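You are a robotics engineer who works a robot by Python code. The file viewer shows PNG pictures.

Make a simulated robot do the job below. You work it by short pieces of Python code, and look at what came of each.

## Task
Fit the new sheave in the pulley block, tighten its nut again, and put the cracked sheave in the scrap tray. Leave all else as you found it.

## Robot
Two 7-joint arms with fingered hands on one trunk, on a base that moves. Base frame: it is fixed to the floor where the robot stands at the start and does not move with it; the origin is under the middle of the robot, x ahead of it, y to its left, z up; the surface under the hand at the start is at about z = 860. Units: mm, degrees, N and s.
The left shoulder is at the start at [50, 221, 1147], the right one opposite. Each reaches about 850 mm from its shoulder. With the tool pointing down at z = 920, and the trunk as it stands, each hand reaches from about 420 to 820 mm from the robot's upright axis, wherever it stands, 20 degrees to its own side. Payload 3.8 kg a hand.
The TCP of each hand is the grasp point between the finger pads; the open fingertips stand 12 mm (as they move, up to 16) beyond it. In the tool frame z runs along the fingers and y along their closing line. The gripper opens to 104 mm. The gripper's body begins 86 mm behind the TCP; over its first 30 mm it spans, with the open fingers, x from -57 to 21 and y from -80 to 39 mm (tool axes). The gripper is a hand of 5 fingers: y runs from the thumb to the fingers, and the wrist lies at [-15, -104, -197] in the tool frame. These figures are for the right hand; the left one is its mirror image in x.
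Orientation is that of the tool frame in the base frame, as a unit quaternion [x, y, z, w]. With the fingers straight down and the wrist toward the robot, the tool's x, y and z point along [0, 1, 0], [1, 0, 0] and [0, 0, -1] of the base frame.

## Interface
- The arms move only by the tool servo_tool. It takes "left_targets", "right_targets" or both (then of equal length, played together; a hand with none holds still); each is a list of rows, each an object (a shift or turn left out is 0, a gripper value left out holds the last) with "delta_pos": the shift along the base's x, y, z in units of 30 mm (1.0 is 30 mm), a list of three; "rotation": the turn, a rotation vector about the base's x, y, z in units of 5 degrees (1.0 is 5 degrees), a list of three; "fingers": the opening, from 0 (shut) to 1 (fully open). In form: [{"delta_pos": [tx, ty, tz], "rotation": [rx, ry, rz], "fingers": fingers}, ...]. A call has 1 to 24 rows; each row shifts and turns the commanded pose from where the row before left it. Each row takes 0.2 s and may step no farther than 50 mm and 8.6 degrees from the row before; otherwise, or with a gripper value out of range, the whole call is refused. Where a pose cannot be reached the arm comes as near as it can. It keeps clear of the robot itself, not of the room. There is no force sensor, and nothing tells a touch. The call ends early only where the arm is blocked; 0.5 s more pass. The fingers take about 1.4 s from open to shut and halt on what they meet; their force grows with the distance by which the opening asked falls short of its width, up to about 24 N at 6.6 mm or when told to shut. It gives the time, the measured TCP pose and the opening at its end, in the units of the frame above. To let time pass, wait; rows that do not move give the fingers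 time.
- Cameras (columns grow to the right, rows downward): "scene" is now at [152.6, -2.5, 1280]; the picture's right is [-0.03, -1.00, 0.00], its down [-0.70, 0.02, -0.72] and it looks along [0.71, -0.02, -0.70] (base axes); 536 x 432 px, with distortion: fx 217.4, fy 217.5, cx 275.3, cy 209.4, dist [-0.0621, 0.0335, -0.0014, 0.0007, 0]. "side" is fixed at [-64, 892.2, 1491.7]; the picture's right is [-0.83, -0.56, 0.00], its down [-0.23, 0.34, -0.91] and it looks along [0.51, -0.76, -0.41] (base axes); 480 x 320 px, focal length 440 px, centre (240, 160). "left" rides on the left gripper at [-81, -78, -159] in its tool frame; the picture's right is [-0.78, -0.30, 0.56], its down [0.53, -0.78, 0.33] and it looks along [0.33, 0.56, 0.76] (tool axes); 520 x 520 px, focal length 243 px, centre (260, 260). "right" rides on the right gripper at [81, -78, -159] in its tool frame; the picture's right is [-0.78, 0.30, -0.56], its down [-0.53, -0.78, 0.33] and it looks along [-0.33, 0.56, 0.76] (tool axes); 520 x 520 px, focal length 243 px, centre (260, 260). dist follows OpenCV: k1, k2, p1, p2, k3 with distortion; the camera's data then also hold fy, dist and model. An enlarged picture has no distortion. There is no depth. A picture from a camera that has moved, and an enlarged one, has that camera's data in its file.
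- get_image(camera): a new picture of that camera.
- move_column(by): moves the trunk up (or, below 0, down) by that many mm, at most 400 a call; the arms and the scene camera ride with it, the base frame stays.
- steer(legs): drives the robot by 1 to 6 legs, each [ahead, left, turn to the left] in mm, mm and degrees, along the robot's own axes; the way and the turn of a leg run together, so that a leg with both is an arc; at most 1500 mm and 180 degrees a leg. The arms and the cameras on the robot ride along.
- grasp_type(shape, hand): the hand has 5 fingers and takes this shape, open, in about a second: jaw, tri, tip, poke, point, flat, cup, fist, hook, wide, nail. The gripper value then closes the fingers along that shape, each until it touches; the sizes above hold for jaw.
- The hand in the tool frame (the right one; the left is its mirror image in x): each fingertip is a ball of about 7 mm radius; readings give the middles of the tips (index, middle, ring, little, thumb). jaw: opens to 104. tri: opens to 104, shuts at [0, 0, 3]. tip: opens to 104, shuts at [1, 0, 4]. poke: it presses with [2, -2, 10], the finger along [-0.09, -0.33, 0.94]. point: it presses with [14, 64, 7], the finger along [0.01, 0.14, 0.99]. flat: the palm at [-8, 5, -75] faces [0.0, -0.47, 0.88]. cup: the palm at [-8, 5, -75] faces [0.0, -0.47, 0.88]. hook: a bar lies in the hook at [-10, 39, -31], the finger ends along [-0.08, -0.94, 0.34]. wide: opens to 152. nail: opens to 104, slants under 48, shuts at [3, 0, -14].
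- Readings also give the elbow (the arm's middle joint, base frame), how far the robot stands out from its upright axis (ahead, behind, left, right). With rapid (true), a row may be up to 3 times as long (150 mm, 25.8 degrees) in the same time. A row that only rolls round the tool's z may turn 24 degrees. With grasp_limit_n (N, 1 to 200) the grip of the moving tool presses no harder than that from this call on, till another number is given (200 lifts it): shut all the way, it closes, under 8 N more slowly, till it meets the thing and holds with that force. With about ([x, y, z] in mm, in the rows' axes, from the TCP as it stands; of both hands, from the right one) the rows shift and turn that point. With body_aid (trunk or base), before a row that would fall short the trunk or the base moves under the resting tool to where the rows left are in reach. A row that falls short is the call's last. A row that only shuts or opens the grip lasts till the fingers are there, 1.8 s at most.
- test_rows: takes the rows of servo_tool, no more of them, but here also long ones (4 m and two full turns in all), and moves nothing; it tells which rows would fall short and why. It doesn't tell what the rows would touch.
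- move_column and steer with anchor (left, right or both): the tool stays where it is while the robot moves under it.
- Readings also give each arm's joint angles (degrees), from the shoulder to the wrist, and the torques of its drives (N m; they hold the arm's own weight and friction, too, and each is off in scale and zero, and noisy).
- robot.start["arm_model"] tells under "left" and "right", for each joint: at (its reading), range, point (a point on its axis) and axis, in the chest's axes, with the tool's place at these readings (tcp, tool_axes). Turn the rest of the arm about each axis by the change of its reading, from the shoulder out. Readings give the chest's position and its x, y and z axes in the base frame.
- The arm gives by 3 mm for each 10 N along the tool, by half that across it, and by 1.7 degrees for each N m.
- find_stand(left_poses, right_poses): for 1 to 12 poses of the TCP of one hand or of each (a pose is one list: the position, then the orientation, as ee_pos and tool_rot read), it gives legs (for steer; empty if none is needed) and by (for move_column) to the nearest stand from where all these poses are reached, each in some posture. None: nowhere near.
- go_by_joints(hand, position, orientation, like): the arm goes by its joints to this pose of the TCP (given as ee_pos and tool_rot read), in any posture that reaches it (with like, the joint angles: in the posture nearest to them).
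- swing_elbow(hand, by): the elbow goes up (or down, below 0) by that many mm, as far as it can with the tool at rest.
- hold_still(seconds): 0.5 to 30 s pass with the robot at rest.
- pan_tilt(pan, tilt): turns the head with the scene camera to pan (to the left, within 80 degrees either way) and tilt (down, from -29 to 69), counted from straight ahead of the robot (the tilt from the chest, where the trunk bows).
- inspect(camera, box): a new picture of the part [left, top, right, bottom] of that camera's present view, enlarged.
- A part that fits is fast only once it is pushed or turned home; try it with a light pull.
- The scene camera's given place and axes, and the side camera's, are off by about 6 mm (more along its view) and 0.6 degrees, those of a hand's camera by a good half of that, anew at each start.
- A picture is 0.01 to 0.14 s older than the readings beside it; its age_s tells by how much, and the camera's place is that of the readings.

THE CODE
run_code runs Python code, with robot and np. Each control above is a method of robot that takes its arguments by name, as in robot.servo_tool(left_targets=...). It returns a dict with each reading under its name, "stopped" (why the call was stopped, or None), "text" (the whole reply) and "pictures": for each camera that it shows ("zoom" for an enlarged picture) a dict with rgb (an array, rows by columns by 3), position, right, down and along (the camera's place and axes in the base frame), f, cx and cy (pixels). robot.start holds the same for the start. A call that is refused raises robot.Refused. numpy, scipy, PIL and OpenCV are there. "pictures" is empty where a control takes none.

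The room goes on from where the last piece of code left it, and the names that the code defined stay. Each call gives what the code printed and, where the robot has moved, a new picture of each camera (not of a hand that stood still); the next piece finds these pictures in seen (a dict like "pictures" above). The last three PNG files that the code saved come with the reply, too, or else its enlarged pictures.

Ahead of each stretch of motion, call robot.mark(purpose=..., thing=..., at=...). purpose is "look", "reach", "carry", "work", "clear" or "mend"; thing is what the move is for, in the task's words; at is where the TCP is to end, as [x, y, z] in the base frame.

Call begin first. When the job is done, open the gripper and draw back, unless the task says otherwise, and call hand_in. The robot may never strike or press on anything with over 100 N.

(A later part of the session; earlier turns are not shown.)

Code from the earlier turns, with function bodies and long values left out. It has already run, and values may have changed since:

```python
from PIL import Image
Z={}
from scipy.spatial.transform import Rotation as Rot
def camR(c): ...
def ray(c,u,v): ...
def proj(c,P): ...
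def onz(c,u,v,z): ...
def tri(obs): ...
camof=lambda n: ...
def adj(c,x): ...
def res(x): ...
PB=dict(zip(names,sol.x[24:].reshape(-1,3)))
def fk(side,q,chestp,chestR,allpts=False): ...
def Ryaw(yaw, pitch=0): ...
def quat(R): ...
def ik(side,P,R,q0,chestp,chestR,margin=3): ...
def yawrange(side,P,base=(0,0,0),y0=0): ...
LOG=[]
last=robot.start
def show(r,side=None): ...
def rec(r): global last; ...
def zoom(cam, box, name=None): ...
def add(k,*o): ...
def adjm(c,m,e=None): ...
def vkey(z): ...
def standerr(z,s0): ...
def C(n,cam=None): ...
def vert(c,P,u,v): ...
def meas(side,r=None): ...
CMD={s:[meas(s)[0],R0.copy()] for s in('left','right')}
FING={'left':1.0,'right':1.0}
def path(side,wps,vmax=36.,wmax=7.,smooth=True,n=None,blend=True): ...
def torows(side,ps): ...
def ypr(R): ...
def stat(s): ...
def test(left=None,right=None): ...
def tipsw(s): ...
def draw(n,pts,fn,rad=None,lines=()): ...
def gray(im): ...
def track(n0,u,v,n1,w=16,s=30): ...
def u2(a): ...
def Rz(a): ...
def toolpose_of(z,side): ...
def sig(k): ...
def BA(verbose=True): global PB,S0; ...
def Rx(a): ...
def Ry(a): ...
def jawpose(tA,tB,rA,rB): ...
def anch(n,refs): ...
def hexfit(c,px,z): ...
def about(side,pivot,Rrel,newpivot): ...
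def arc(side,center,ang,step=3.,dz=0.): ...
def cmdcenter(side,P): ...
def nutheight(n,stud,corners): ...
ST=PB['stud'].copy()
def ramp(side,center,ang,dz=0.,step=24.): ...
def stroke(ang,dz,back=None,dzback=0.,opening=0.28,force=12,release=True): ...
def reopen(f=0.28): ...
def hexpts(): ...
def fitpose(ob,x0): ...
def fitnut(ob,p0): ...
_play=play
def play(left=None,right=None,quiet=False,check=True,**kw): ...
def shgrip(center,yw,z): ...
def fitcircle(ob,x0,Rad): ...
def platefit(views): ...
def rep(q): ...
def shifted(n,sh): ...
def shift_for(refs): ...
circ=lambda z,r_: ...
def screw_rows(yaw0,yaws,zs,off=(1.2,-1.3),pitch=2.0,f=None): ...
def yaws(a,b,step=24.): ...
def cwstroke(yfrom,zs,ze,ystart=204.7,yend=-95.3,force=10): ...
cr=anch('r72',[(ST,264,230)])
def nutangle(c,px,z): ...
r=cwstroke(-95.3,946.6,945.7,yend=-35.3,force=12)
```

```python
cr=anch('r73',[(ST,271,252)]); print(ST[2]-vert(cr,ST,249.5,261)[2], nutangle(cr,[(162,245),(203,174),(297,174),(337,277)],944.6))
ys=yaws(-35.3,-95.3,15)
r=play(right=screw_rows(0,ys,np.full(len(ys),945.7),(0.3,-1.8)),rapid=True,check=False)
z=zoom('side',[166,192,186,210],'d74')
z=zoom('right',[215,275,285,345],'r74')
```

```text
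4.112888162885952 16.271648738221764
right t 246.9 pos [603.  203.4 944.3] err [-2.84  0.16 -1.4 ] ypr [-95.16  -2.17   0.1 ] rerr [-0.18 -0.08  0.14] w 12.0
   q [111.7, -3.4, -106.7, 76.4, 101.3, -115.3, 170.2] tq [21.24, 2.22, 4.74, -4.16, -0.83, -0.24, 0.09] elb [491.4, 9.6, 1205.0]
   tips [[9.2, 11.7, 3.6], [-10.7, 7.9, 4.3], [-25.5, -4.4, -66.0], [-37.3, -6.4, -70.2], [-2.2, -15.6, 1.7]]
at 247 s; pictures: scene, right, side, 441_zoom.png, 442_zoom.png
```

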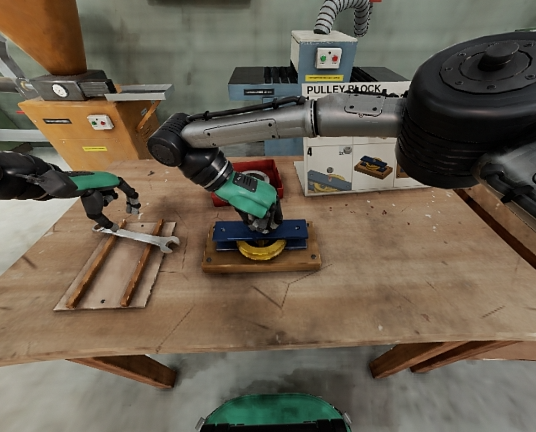

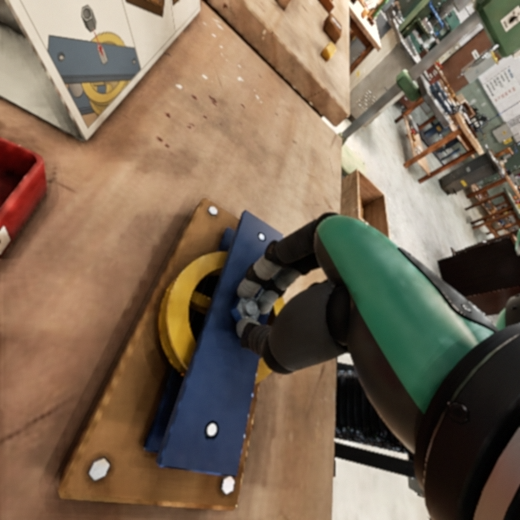

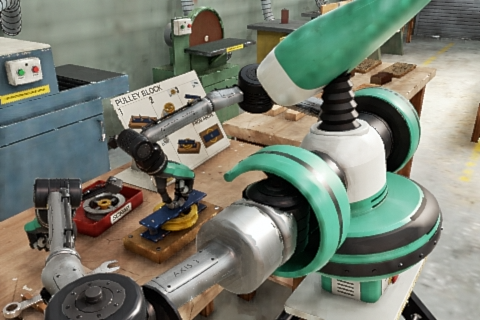

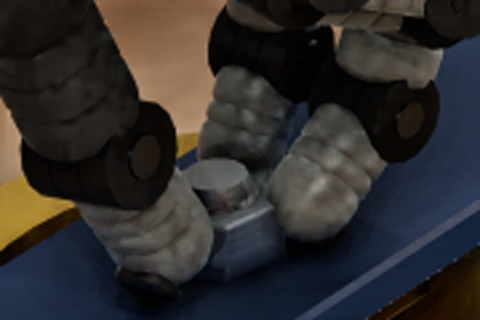

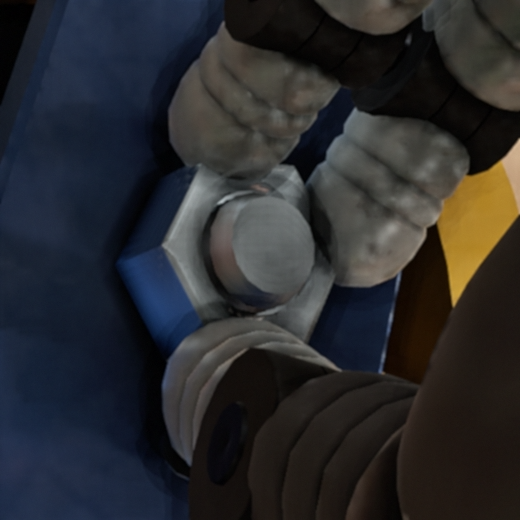

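```python
reopen(0.34)
z=zoom('side',[160,195,190,215],'d75')
z=zoom('right',[215,275,285,345],'r75')
```

```text
at 248 s; pictures: scene, right, side, 446_zoom.png, 447_zoom.png
```

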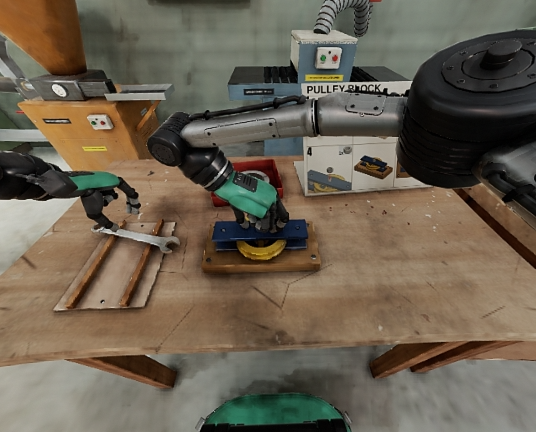

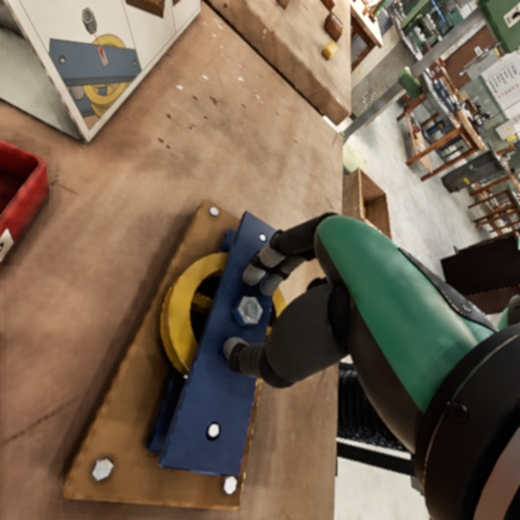

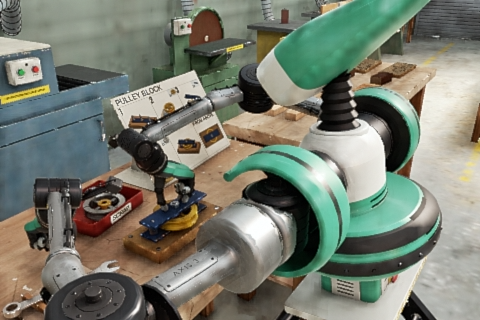

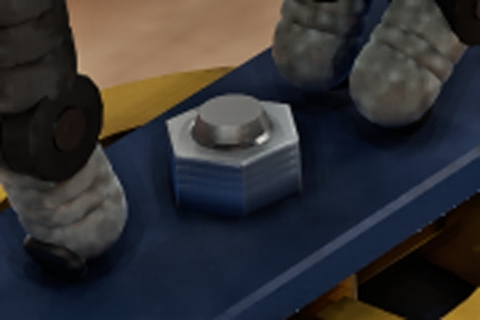

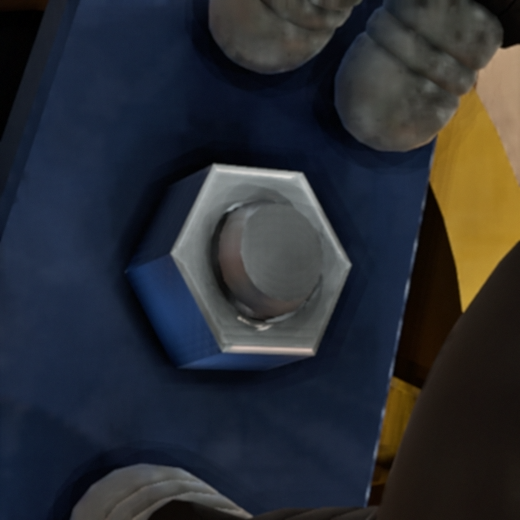

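```python
cr=anch('r75',[(ST,282,252)]); c75=[(172,254),(214,164),(302,173),(351,265),(314,355),(222,352)]
print(hexfit(cr,c75,944.4), ST[2]-vert(cr,ST,*np.mean(c75,0))[2])
p,R=CMD['right']
robot.mark(purpose='clear',thing='nut',at=[630,-70,1010])
pl=path('right',[(p+[0,0,24],None),([612,150,998],Ryaw(-62),0.5),([630,-70,1010],Ryaw(0),0.8)],vmax=32,wmax=8)
r=play(right=pl)
z=zoom('left',[345,232,425,312],'l76_open')
z=zoom('scene',[150,225,190,260],'s76_open')
z=zoom('scene',[80,205,190,262],'s76_sp')
```

```text
(array([603.92, 204.81, 944.4 ]), np.float64(10.932154347249075), np.float64(19.49649258007149)) 3.742239282671221
right t 252.0 pos [ 629.1  -70.  1011. ] err [-0.9  0.   1. ] ypr [ 0.08 -0.32 -0.  ] rerr [ 0.   -0.32  0.08] w 84.4
   q [140.3, 76.8, -122.6, 128.2, 72.8, -67.6, 54.5] tq [11.67, -3.67, 6.19, -2.01, -0.68, 0.48, -0.03] elb [287.4, -313.5, 1193.3]
   tips [[9.3, 49.7, 3.8], [-9.0, 48.8, 4.2], [-25.4, -6.9, -56.2], [-37.0, -8.6, -61.3], [0.0, -49.9, 2.8]]
at 252 s; pictures: scene, right, side, 451_zoom.png, 452_zoom.png, 453_zoom.png
```

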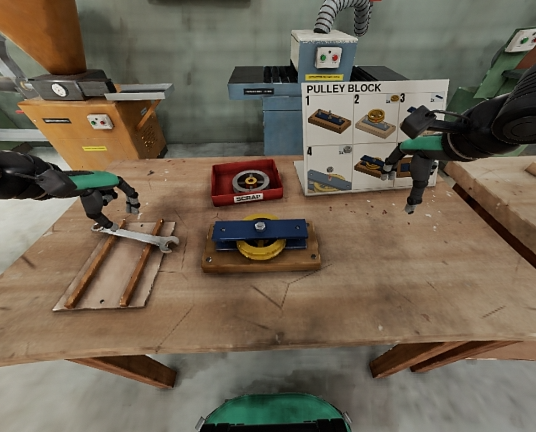

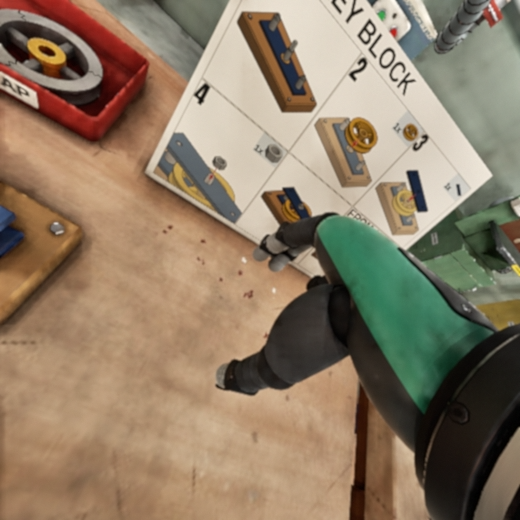

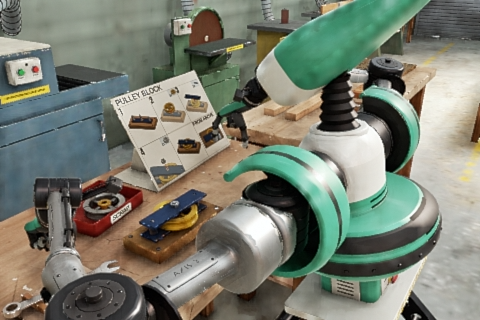

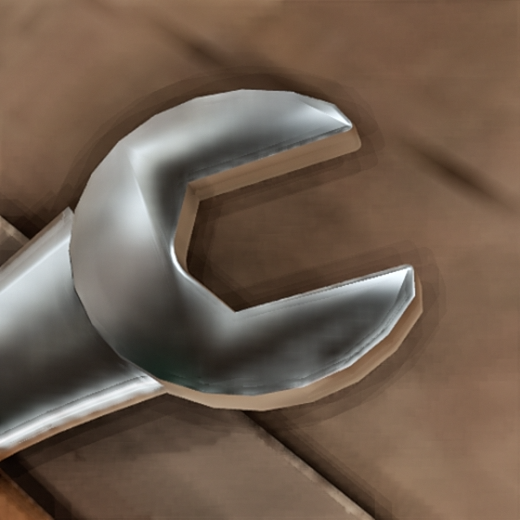

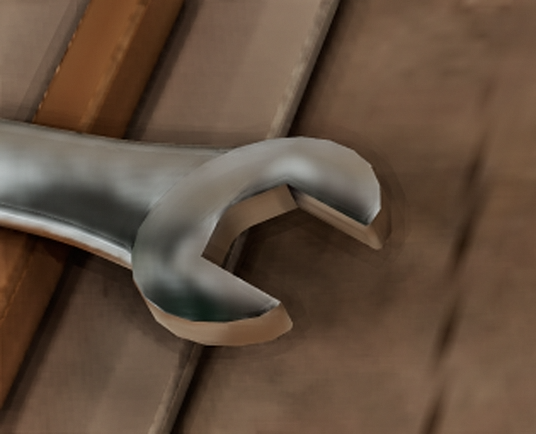

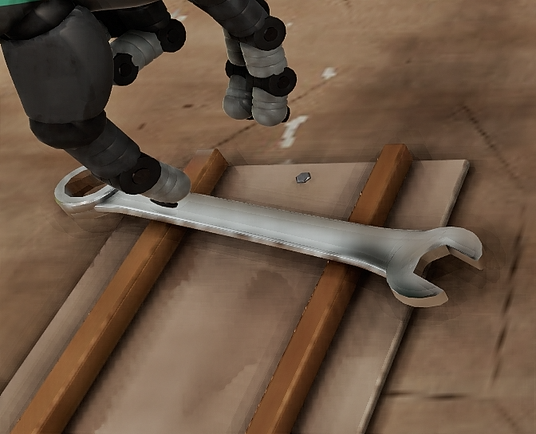

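```python
ZH=PB['tipA'][2]; print(ZH,PB['rackbolt'])
cl=C('l76_open');cs=C('s76_open')
A=np.array([onz(cl,u,v,ZH) for u,v in[(353,127),(409,267),(189,184),(234,311)]]); B=np.array([onz(cs,u,v,ZH) for u,v in[(370,224),(278,301),(287,181),(201,256)]])
jA=jawpose(*A); jB=jawpose(*B); print(jA,jB)
c=C('s76_sp'); E=np.array([onz(c,u,v,ZH-3.5) for u,v in[(200,194),(185,229),(350,221),(335,260)]]); print(E)
m1=(E[0]+E[1])/2;m2=(E[2]+E[3])/2; ha=np.degrees(np.arctan2(*(m1-m2)[1::-1])); print(ha)
seat=(jA[0]+jB[0])/2; ha=(ha+(jA[1]+jB[1])/2+15.3)/2
t=(seat+96*u2(ha)-m2)@u2(ha); G=m2+t*u2(ha); print(ha,G,seat+96*u2(ha))
ysp=ha-90
g=np.array([G[0],G[1],899.0])+1.0*u2(ysp)
robot.mark(purpose='reach',thing='spanner',at=[g[0],g[1],884])
r=play(left=path('left',[(g+[0,0,14],Ryaw(ysp,1.0),0.33),(g,None,0.32)],vmax=18))
z=zoom('left',[235,255,335,355],'l77_f')
z=zoom('scene',[108,212,158,252],'s77_f')
```

```text
887.0513289081116 [679.9  515.54 868.21]
(array([604.89, 412.11, 887.05]), np.float64(59.29229896169155), np.float64(20.065438111301308), np.float64(18.818991762002682)) (array([605.36, 412.98, 887.05]), np.float64(59.68268709299534), np.float64(20.364773365463005), np.float64(19.80689328015491))
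[[655.24 551.29 883.55]
 [632.3  547.56 883.55]
 [635.08 467.31 883.55]
 [610.87 465.3  883.55]]
75.95100814360526
75.36925058547436 [632.94 504.5  883.55] [629.37 505.43 887.05]
left t 253.4 pos [631.8 503.1 897.3] err [-2.11 -1.15 -1.7 ] ypr [-14.54  -0.73   0.01] rerr [0.08 0.25 0.09] w 34.2
   q [92.0, 88.5, -92.9, 121.5, 69.4, -47.2, 25.9] tq [4.63, 0.41, 7.07, -0.13, -0.39, 1.14, -0.19] elb [244.6, 698.7, 1140.8]
   tips [[-9.1, 24.4, 4.4], [9.3, 24.1, 3.9], [24.8, -7.3, -55.9], [35.9, -7.3, -62.0], [-0.6, -24.9, 3.0]]
at 253 s; pictures: scene, left, side, 457_zoom.png, 458_zoom.png
```

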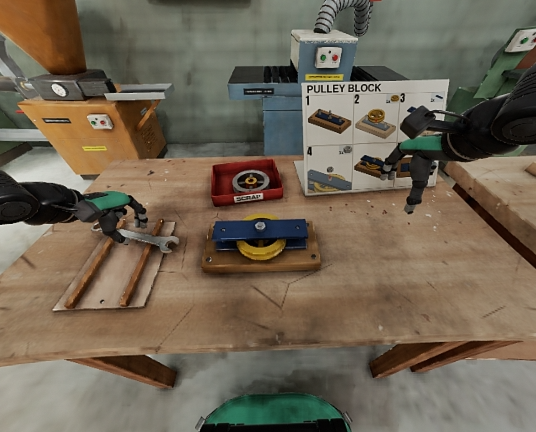

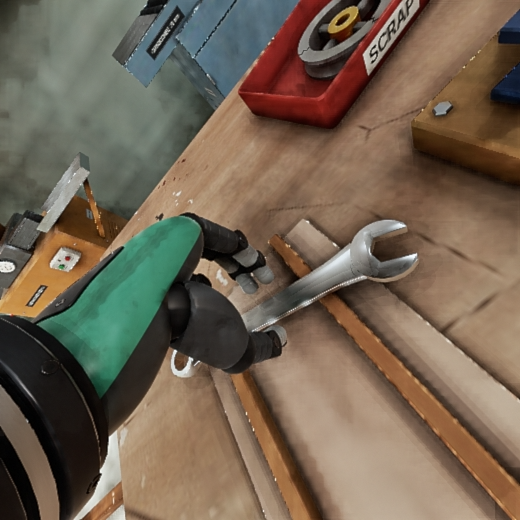

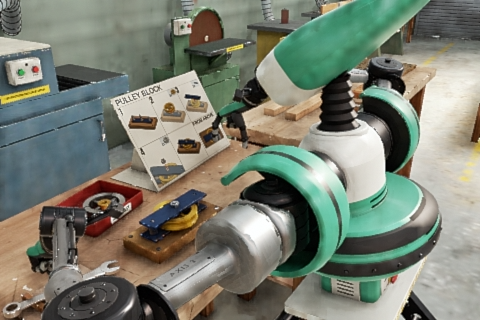

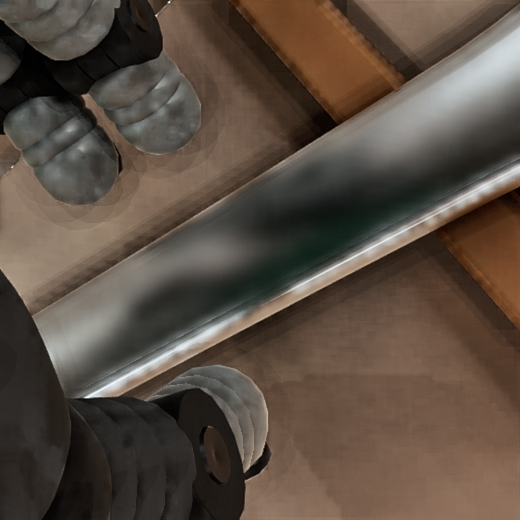

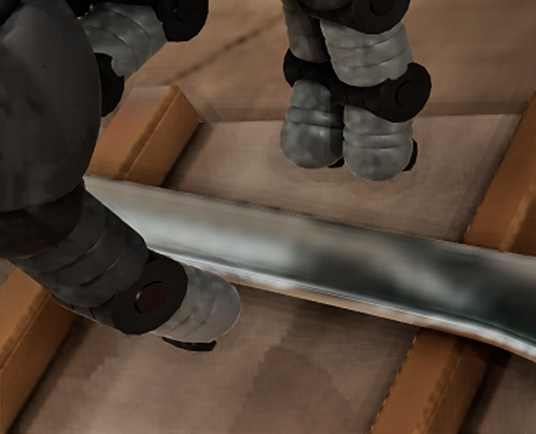

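```python
p,R=CMD['left']; g=np.array([p[0]+0.3,p[1]+0.5,883.4])
r=play(left=path('left',[(g,None,0.27)],vmax=7)+[(g,R,0.0)]*3,grasp_limit_n=10)
z=zoom('left',[235,255,335,355],'l78_f')
Image.fromarray(np.hstack([Z['l10_f']['rgb'],Z['l78_f']['rgb']])).save('a.png')
```

```text
left t 256.0 pos [633.3 505.1 882.4] err [-0.91  0.35 -1.  ] ypr [-14.54  -0.78   0.26] rerr [0.31 0.14 0.09] w 16.4
   q [90.4, 88.1, -93.8, 120.8, 67.6, -45.1, 26.6] tq [5.39, 0.93, 7.8, 0.32, -0.34, 1.2, -0.13] elb [248.2, 696.6, 1137.2]
   tips [[-7.7, 14.1, 3.8], [7.3, 13.4, 4.1], [25.1, -7.2, -60.9], [35.4, -7.9, -66.8], [0.2, -14.9, 1.3]]
at 256 s; pictures: scene, left, side, a.png
```

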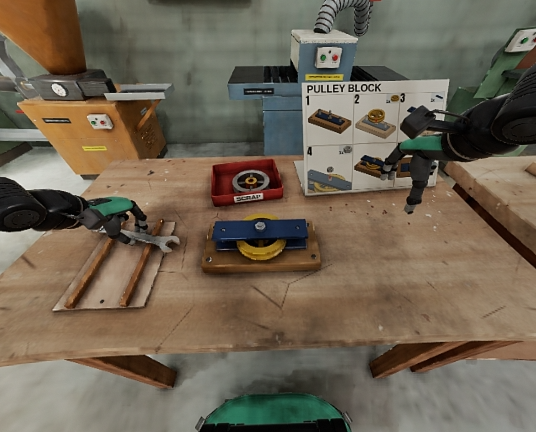

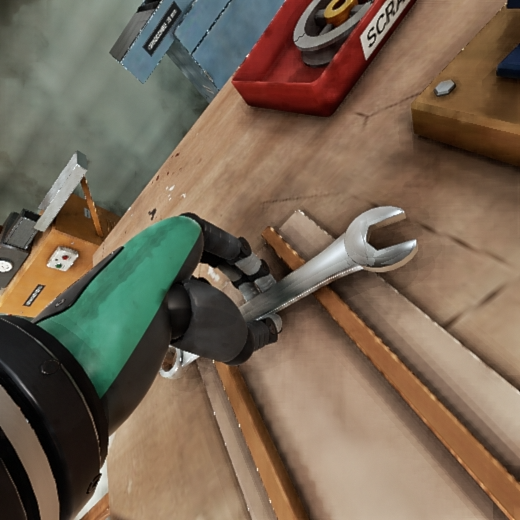

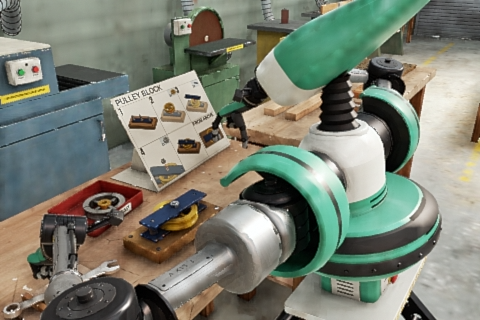

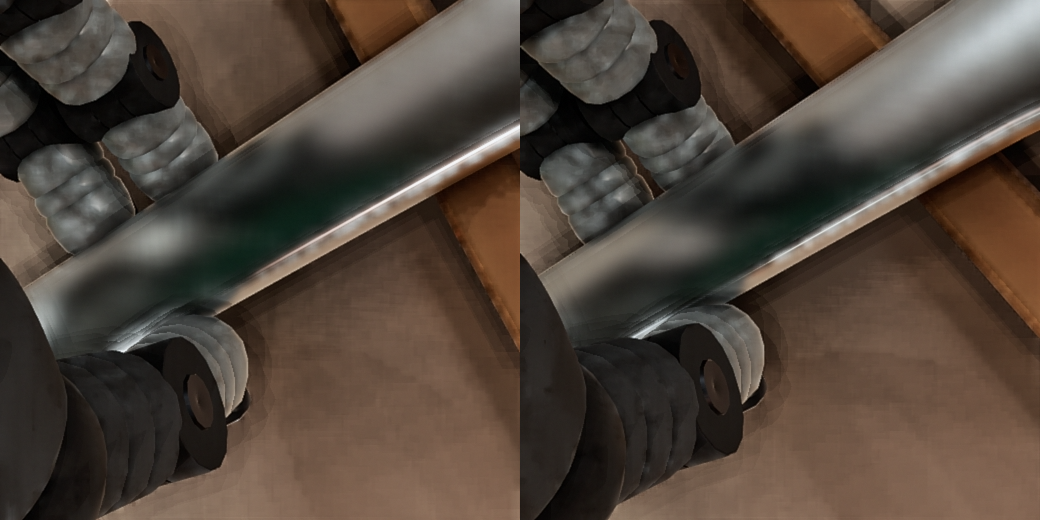

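```python
p,R=CMD['left']; SP_Z=p[2]
robot.mark(purpose='carry',thing='spanner',at=[600,330,950])
r=play(left=path('left',[(p+[0,0,16],None)],vmax=5))
z=zoom('left',[235,255,335,355],'l79_f')
z=zoom('left',[335,190,435,290],'l79_open')
z=zoom('scene',[70,200,190,262],'s79_sp')
```

```text
left t 257.5 pos [634.3 505.1 898.1] err [ 0.09  0.35 -1.3 ] ypr [-14.54  -0.78   0.26] rerr [0.31 0.14 0.09] w 6.6
   q [91.4, 88.5, -92.1, 121.2, 69.8, -47.2, 25.4] tq [5.63, 0.81, 7.89, -0.11, -0.27, 1.22, -0.17] elb [243.3, 698.7, 1139.9]
   tips [[-7.9, 6.4, 3.2], [8.9, 4.8, 1.7], [24.6, -4.2, -65.9], [36.9, -5.3, -70.1], [-0.7, -4.5, 0.0]]
at 257 s; pictures: scene, left, side, 466_zoom.png, 467_zoom.png, 468_zoom.png
```

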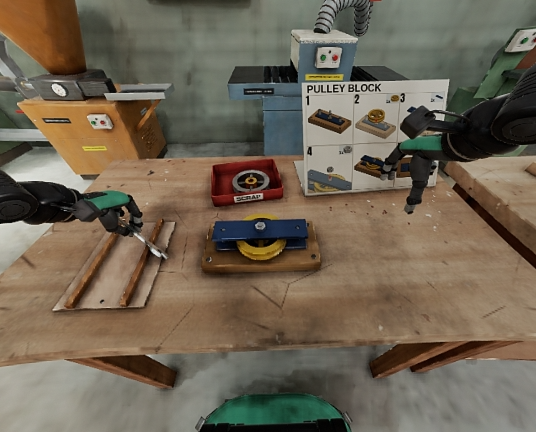

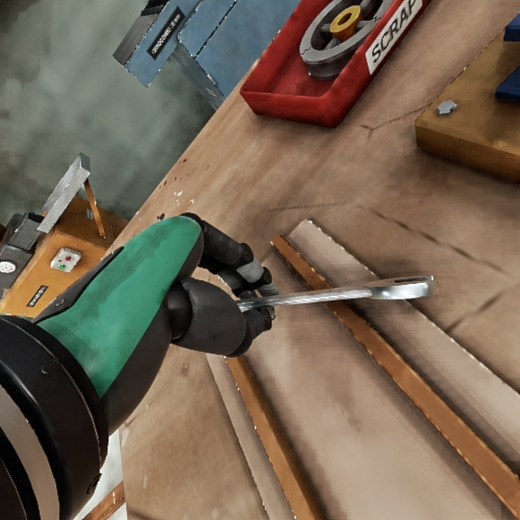

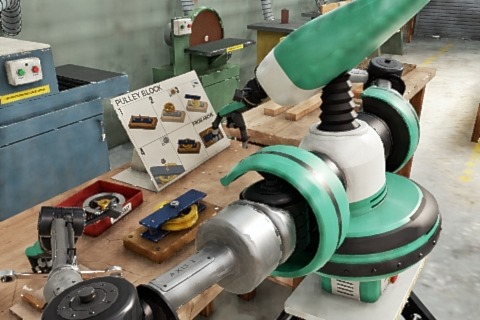

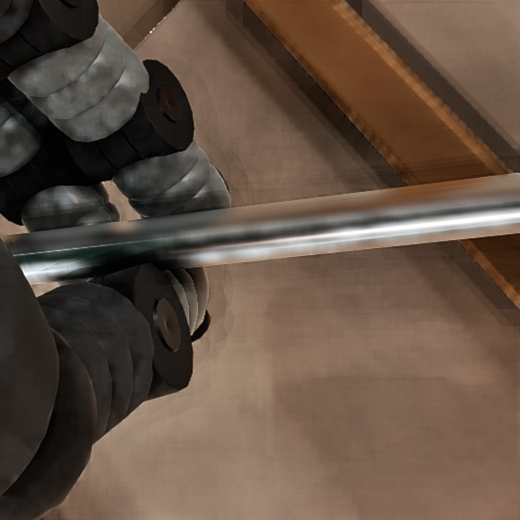

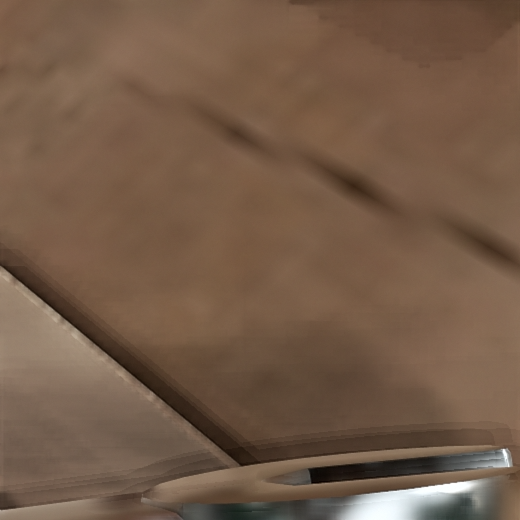

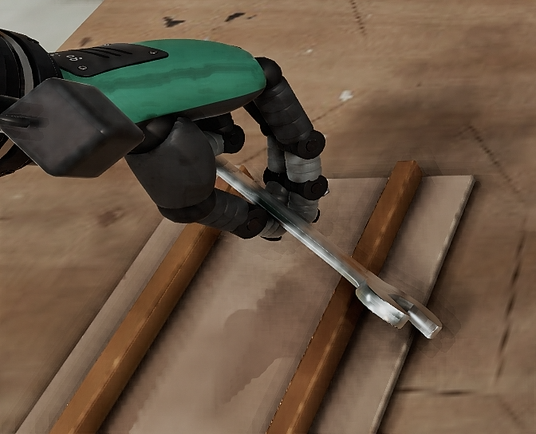

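```python
z=zoom('left',[300,245,445,335],'l79b')
z=zoom('scene',[140,235,178,268],'s79b')
z=zoom('side',[0,245,135,320],'d79')
```

```text
at 257 s; pictures: 470_zoom.png, 471_zoom.png, 472_zoom.png
```

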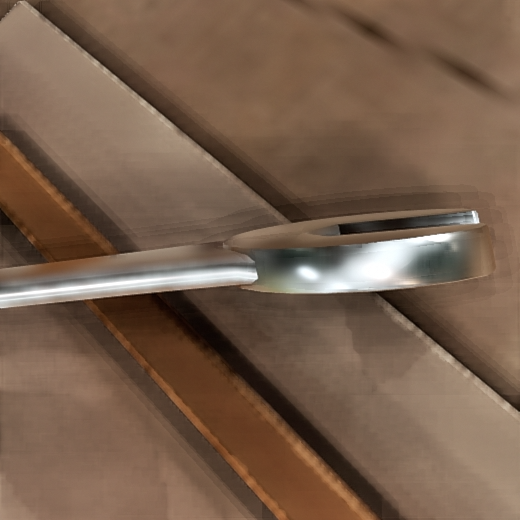

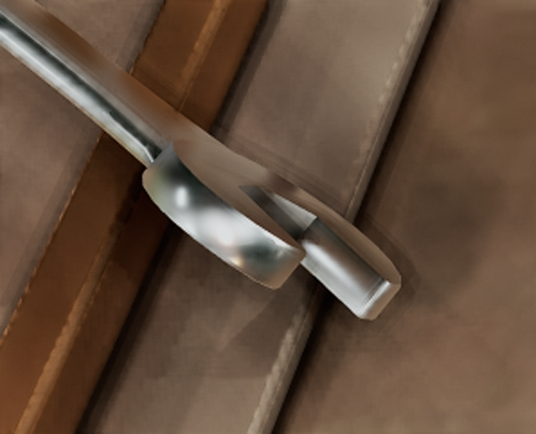

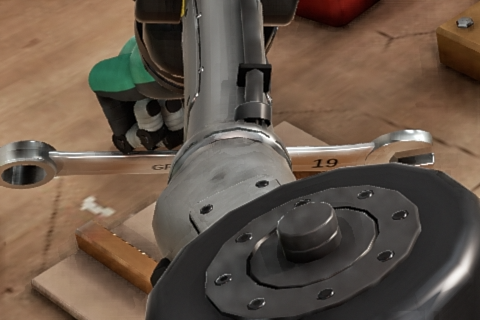

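```python
cl=C('l79b');cs=C('s79b');cd=C('d79')
U,e=tri([(cl,488,249),(cs,290,270),(cd,428,137)]); print('upper tip',U,e)
Lo,e=tri([(cs,381,297),(cd,433,160)]); print('lower tip',Lo,e)
J,e=tri([(cl,255,270),(cs,153,158),(cd,372,148)]); print('upper junction',J,e)
# spanner model, lettered face up: x along the handle from the seat, y = left of it, z up
s0=jawpose(PB['tipA'],PB['tipB'],PB['rootA'],PB['rootB'])[0]; hx_=PB['ring']-s0; hx_[2]=0; hx_/=np.linalg.norm(hx_); hy_=np.cross([0,0,1],hx_)
tm=lambda P:np.array([(P-s0)@hx_,(P-s0)@hy_,0.])
mA,mB=tm(PB['tipA']),tm(PB['tipB']); print(mA,mB)
ob=[(cl,mB+[0,1.5,0],488,249),(cs,mB+[0,1.5,0],290,270),(cd,mB+[0,1.5,0],428,137),(cs,mA+[0,-1,0],381,297),(cd,mA+[0,-1,0],433,160),(cd,np.array([201.,0,0]),27,165),(cl,np.array([17.,13,0]),255,270),(cs,np.array([17.,13,0]),153,158)]
for flip in (1,-1):
    ob2=[(c,(P if flip==1 else {0:mA+[0,-1.5,0],1:mA+[0,-1.5,0],2:mA+[0,-1.5,0],3:mB+[0,1,0],4:mB+[0,1,0],5:P,6:P*[1,-1,1],7:P*[1,-1,1]}[i]),u,v) for i,(c,P,u,v) in enumerate(ob)]
    best=min((fitpose(ob2,np.r_[590,420,890,Rot.from_euler('ZYX',[65,0,a],degrees=True).as_rotvec()]) for a in(-120,-60,60,120)),key=lambda q:q[2])
    print(flip,best[0],Rot.from_matrix(best[1]).as_euler('ZYX',degrees=True),best[2],'mid',best[0]+96*best[1][:,0],'normal',best[1][:,2])
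    if flip==-1: SPQ=best
print(tipsw('left')[[0,1,4]])
```

```text
upper tip [567.09 417.61 898.16] [0.9, 1.5, 1.9]
lower tip [574.62 412.16 875.92] [0.2, 0.2]
upper junction [586.02 444.36 901.28] [0.5, 0.3, 0.4]
[-12.09 -13.81   0.  ] [-17.06   5.78   0.  ]
1 [579.99 427.61 891.46] [48.   -7.46 63.  ] 2.518847464194506 mid [643.68 498.34 903.92] normal [ 0.62 -0.64  0.45]
-1 [580.76 426.95 887.48] [  54.74  -13.65 -114.53] 1.523909792926478 mid [634.62 503.12 910.14] normal [-0.69  0.61 -0.4 ]
[[638.56 495.85 894.95]
 [641.2  512.51 896.51]
 [629.77 505.55 898.04]]
at 257 s; pictures: none, as the robot has not moved
```

```python
import inspect as _i
print(stat('left'))
print(SPQ)
print(CMD['left'], FING)
for c in ['scene','side','left']:
    r=robot.get_image(camera=c)
    from PIL import Image
    im=Image.fromarray(r['pictures'][c]['rgb'])
    im=im.resize((im.width*2,im.height*2),Image.LANCZOS)
    im.save(f'now_{c}.png')
```

```text
left t 257.5 pos [634.3 505.1 898.1] err [ 0.09  0.35 -1.3 ] ypr [-14.54  -0.78   0.26] rerr [0.31 0.14 0.09] w 6.6
   q [91.4, 88.5, -92.1, 121.2, 69.8, -47.2, 25.4] tq [5.63, 0.81, 7.89, -0.11, -0.27, 1.22, -0.17] elb [243.3, 698.7, 1139.9]
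   tips [[-7.9, 6.4, 3.2], [8.9, 4.8, 1.7], [24.6, -4.2, -65.9], [36.9, -5.3, -70.1], [-0.7, -4.5, 0.0]]
None
(array([580.76, 426.95, 887.48]), array([[ 0.56,  0.46, -0.69],
       [ 0.79, -0.06,  0.61],
       [ 0.24, -0.88, -0.4 ]]), np.float64(1.523909792926478))
[array([634.21, 504.75, 899.4 ]), array([[ 0.25,  0.97,  0.02],
       [ 0.97, -0.25, -0.  ],
       [ 0.  ,  0.02, -1.  ]])] {'left': 0.0, 'right': 0.8}
at 257 s; pictures: now_scene.png, now_side.png, now_left.png
```

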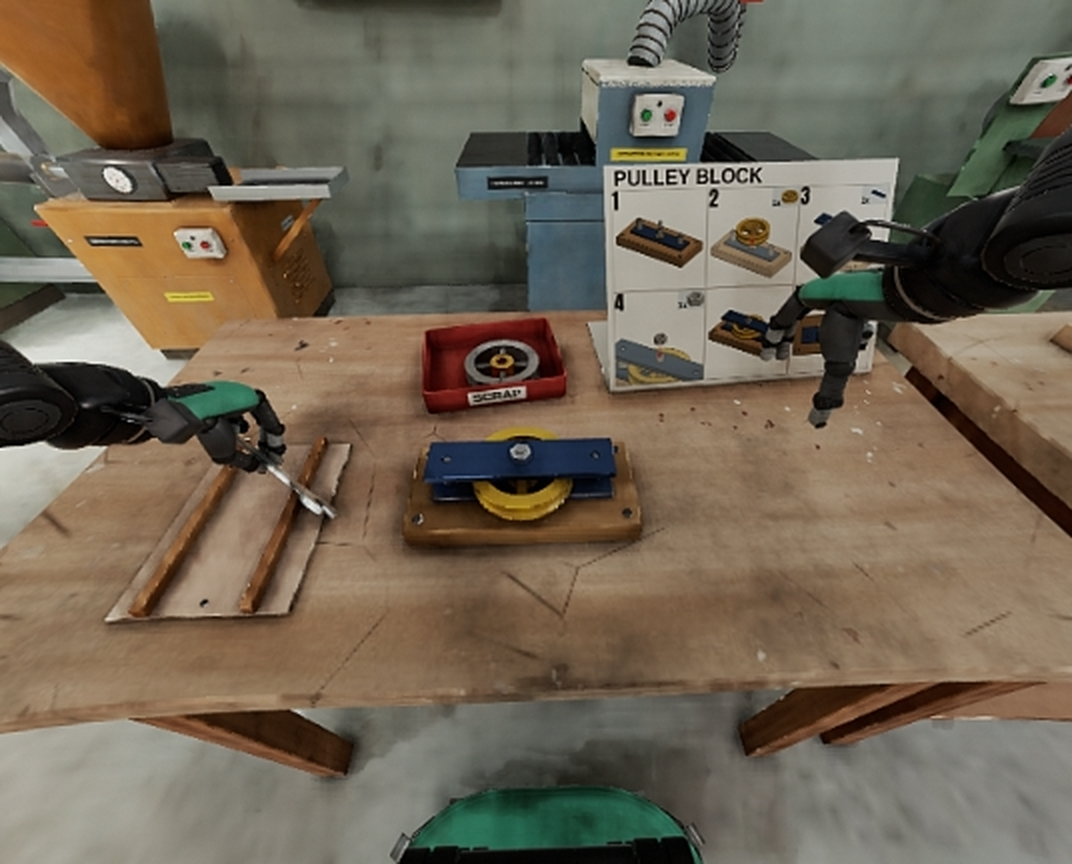

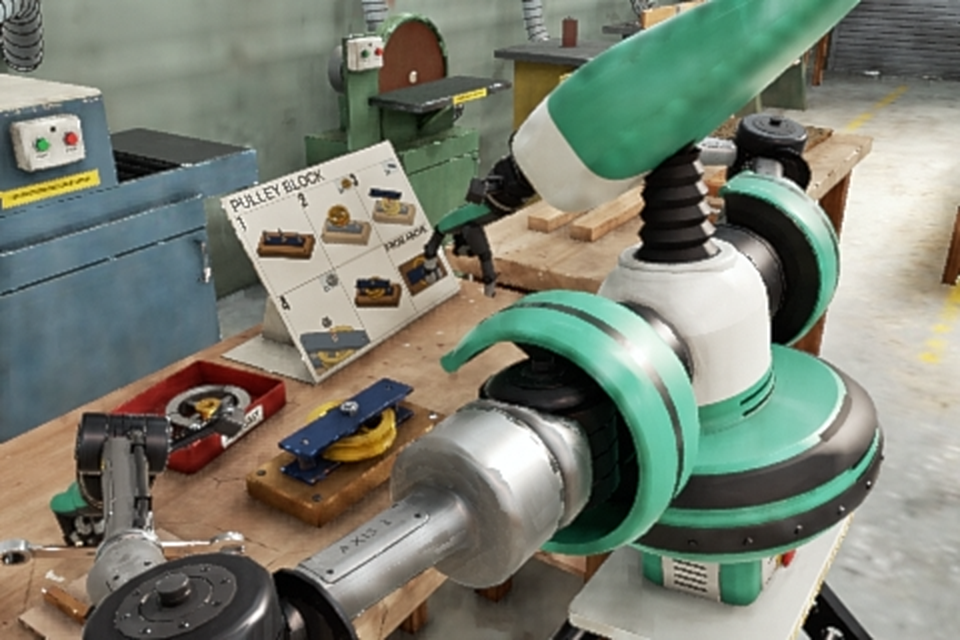

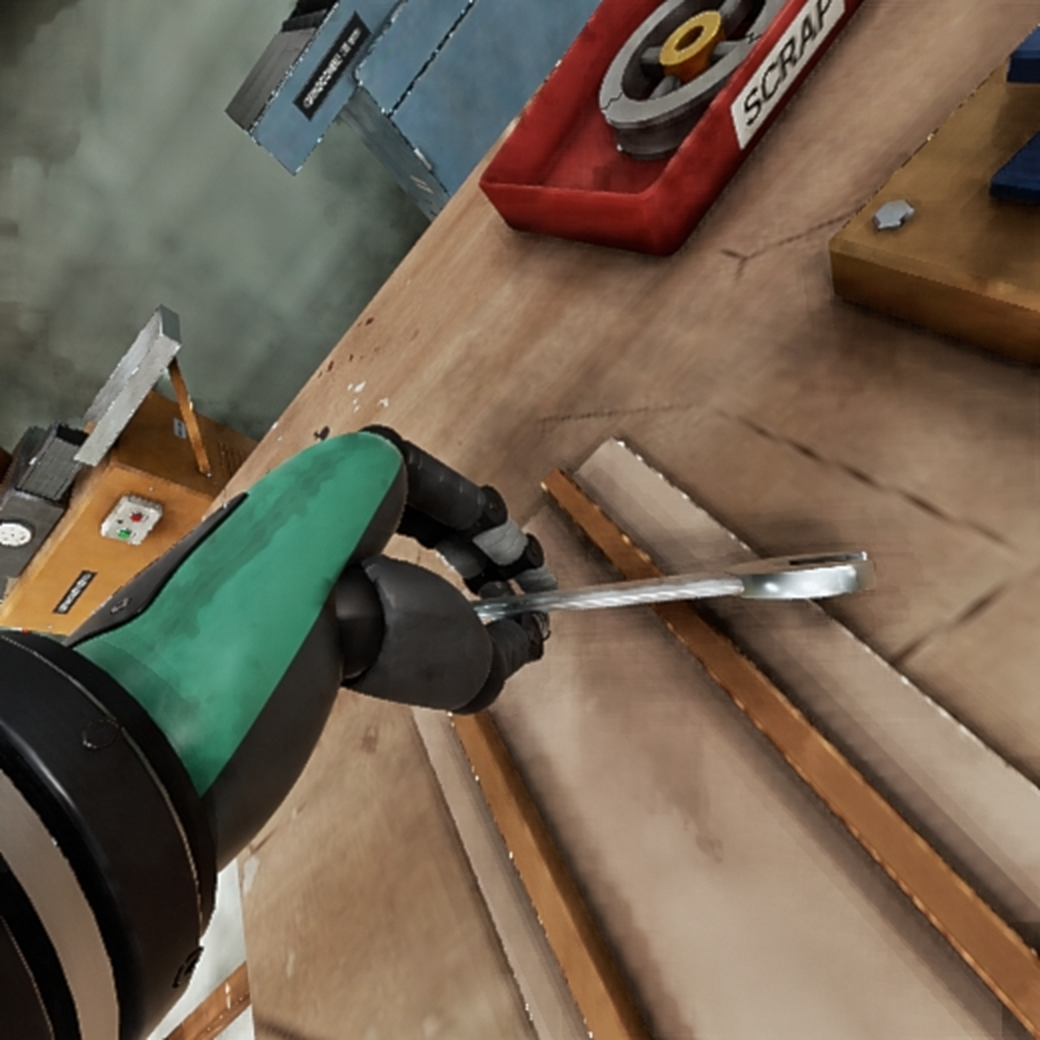

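```python
z=zoom('left',[215,235,445,365],'q_l')
z2=zoom('scene',[85,185,185,275],'q_s')
z3=zoom('side',[0,245,135,320],'q_d')
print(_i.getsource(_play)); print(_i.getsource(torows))
print({k:v for k,v in last.items() if k not in('pictures','text')})
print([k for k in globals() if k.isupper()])
```

```text
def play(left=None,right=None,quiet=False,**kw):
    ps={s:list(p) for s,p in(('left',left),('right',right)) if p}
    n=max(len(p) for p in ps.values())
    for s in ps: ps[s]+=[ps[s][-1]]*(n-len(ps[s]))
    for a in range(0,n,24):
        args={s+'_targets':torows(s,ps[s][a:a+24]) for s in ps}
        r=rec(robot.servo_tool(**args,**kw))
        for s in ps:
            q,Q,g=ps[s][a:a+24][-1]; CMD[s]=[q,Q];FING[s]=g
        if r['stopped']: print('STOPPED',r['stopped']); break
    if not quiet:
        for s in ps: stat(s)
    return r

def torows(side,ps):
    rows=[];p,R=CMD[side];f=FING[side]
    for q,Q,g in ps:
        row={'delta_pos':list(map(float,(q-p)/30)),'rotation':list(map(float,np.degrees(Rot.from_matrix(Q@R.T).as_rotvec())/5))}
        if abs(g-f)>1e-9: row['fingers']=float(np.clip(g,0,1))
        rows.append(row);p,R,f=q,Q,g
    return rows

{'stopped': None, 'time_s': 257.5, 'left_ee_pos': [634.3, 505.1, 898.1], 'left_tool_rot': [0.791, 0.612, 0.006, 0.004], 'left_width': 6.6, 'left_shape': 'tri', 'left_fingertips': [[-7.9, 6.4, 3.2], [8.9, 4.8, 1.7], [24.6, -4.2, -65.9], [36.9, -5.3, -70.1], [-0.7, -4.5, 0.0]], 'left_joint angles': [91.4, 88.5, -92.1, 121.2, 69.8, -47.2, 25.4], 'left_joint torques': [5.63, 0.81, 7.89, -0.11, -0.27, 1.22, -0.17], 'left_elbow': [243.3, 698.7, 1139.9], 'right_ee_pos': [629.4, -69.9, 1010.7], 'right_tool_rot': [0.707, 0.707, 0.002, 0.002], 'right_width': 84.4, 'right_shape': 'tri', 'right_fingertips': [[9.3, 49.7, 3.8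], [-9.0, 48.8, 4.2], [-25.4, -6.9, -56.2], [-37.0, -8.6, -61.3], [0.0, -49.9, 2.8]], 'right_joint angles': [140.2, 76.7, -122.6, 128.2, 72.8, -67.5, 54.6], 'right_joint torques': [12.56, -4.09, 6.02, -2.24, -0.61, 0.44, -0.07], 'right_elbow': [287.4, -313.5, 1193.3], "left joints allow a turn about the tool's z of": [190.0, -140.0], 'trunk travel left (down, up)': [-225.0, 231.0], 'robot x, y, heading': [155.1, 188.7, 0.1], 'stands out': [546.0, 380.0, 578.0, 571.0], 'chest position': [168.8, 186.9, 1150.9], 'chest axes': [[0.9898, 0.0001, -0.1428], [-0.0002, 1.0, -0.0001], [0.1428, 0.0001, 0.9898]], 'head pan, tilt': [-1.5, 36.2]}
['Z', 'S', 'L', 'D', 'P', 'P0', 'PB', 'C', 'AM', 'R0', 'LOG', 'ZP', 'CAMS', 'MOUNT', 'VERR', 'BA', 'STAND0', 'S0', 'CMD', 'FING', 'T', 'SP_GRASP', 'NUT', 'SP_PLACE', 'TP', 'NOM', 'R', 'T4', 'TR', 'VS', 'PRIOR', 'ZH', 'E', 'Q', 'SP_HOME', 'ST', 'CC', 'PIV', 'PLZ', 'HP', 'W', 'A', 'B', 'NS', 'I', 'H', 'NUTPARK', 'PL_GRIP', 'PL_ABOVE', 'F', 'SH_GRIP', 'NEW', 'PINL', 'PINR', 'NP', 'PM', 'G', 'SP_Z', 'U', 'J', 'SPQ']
at 257 s; pictures: 476_zoom.png, 477_zoom.png, 478_zoom.png
```

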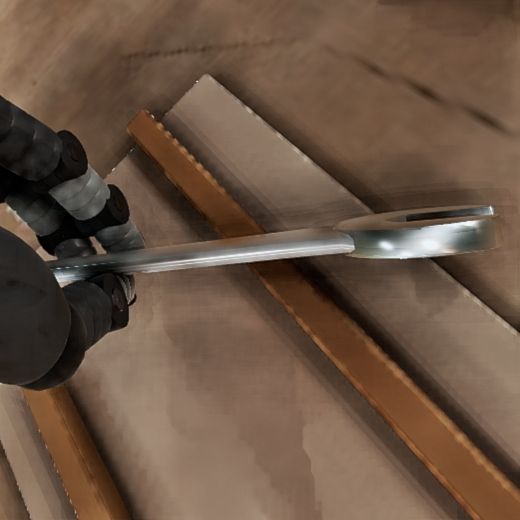

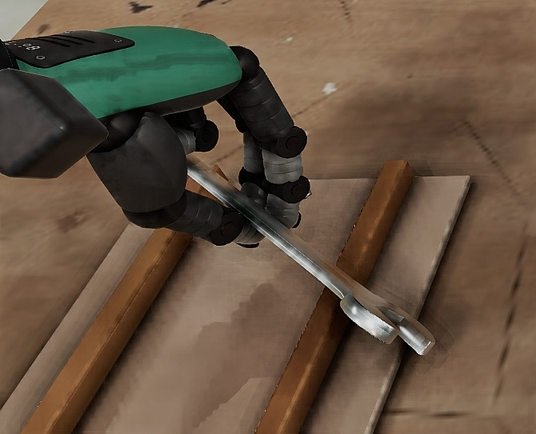

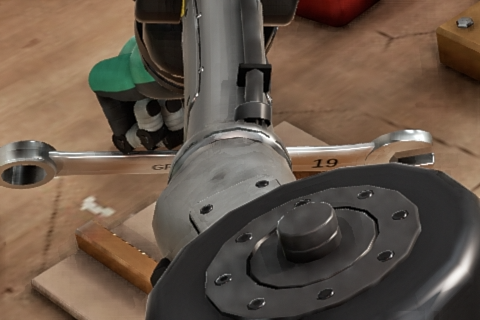

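```python
for r in LOG:
    if r.get('left_width',99)<25:
        print(r['time_s'],r['left_ee_pos'],r['left_width'],r['left_shape'],[r['left_fingertips'][i] for i in (0,1,4)],r['left_joint torques'][3:])
p,R=meas('left')
s0,Rs,_=SPQ
print('spanner in tool frame'); 
print('seat',R.T@(s0-p)); print('axes',R.T@Rs)
for d in (80,90,95,100,110): print(d,R.T@(s0+Rs[:,0]*d-p))
```

```text
8.2 [635.9, 536.3, 888.2] 15.8 tri [[-8.8, 14.1, 4.2], [8.3, 14.6, 4.3], [-0.3, -16.3, 3.0]] [0.41, -0.53, 1.01, -0.13]
11.3 [553.8, 350.8, 949.8] 0.0 tri [[-7.9, 0.8, 2.2], [9.8, -6.5, -2.5], [0.7, 11.9, -2.4]] [1.73, -0.73, 0.42, -0.18]
15.8 [629.5, 535.6, 884.2] 15.8 tri [[-9.0, 12.1, 4.2], [9.2, 11.9, 4.4], [-0.3, -20.0, 3.2]] [0.52, -0.61, 0.92, -0.13]
17.3 [630.5, 534.9, 907.9] 0.2 tri [[-8.8, 1.8, 3.2], [10.6, -5.3, 0.0], [-1.9, 0.8, -1.3]] [-0.03, -0.61, 1.08, -0.11]
23.5 [627.1, 512.2, 885.4] 17.6 tri [[-8.3, 14.2, 4.4], [8.3, 14.0, 3.8], [0.1, -16.9, 2.8]] [0.84, -0.59, 1.03, -0.14]
24.7 [627.6, 512.5, 892.6] 16.2 tri [[-8.7, 13.8, 3.9], [8.1, 14.0, 3.7], [-1.1, -17.4, 2.9]] [0.57, -0.58, 1.06, -0.17]
27.8 [647.9, 331.7, 950.8] 16.6 tri [[-7.8, 13.7, 3.8], [8.9, 14.2, 3.5], [1.0, -16.5, 1.3]] [2.37, -0.58, 1.29, -0.1]
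29.1 [643.7, 320.4, 949.4] 16.6 tri [[-7.8, 13.7, 3.8], [8.9, 14.2, 3.5], [1.0, -16.5, 1.3]] [2.38, -0.76, 1.07, -0.13]
30.7 [632.3, 303.5, 948.3] 16.7 tri [[-7.8, 13.7, 3.8], [8.9, 14.2, 3.5], [0.0, -15.8, 2.5]] [3.32, -0.28, 1.63, -0.04]
32.0 [614.2, 307.0, 949.1] 16.3 tri [[-7.8, 13.7, 3.8], [8.9, 14.2, 3.5], [0.9, -15.8, 3.1]] [3.46, -0.4, 1.73, 0.01]
34.6 [539.3, 284.3, 948.4] 15.0 tri [[-7.8, 13.7, 3.8], [8.6, 14.1, 5.3], [-1.1, -16.3, 3.3]] [-0.97, -1.07, -0.8, -0.1]
35.7 [539.6, 284.8, 948.9] 14.9 tri [[-7.8, 13.7, 3.8], [8.6, 14.1, 5.3], [-1.1, -16.3, 3.3]] [-1.36, -1.05, -0.57, -0.03]
39.8 [627.8, 512.6, 898.0] 0.0 tri [[-9.5, 7.1, 3.4], [9.0, 4.4, 3.7], [0.2, -9.4, 3.6]] [0.48, -0.52, 0.54, -0.13]
256.0 [633.3, 505.1, 882.4] 16.4 tri [[-7.7, 14.1, 3.8], [7.3, 13.4, 4.1], [0.2, -14.9, 1.3]] [0.32, -0.34, 1.2, -0.13]
257.5 [634.3, 505.1, 898.1] 6.6 tri [[-7.9, 6.4, 3.2], [8.9, 4.8, 1.7], [-0.7, -4.5, 0.0]] [-0.11, -0.27, 1.22, -0.17]
spanner in tool frame
seat [-89.14 -32.34   9.77]
axes [[ 0.91  0.05  0.41]
 [ 0.35  0.45 -0.82]
 [-0.23  0.89  0.39]]
80 [-16.34  -4.58  -8.41]
90 [ -7.24  -1.11 -10.68]
95 [ -2.69   0.63 -11.81]
100 [  1.86   2.36 -12.95]
110 [ 10.96   5.83 -15.22]
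at 257 s; pictures: none, as the robot has not moved
```

```python
z=zoom('left',[215,250,305,340],'q_l2')
z2=zoom('scene',[105,205,155,250],'q_s2')
z3=zoom('side',[20,250,80,300],'q_d2')
```

```text
at 257 s; pictures: 479_zoom.png, 480_zoom.png, 481_zoom.png
```

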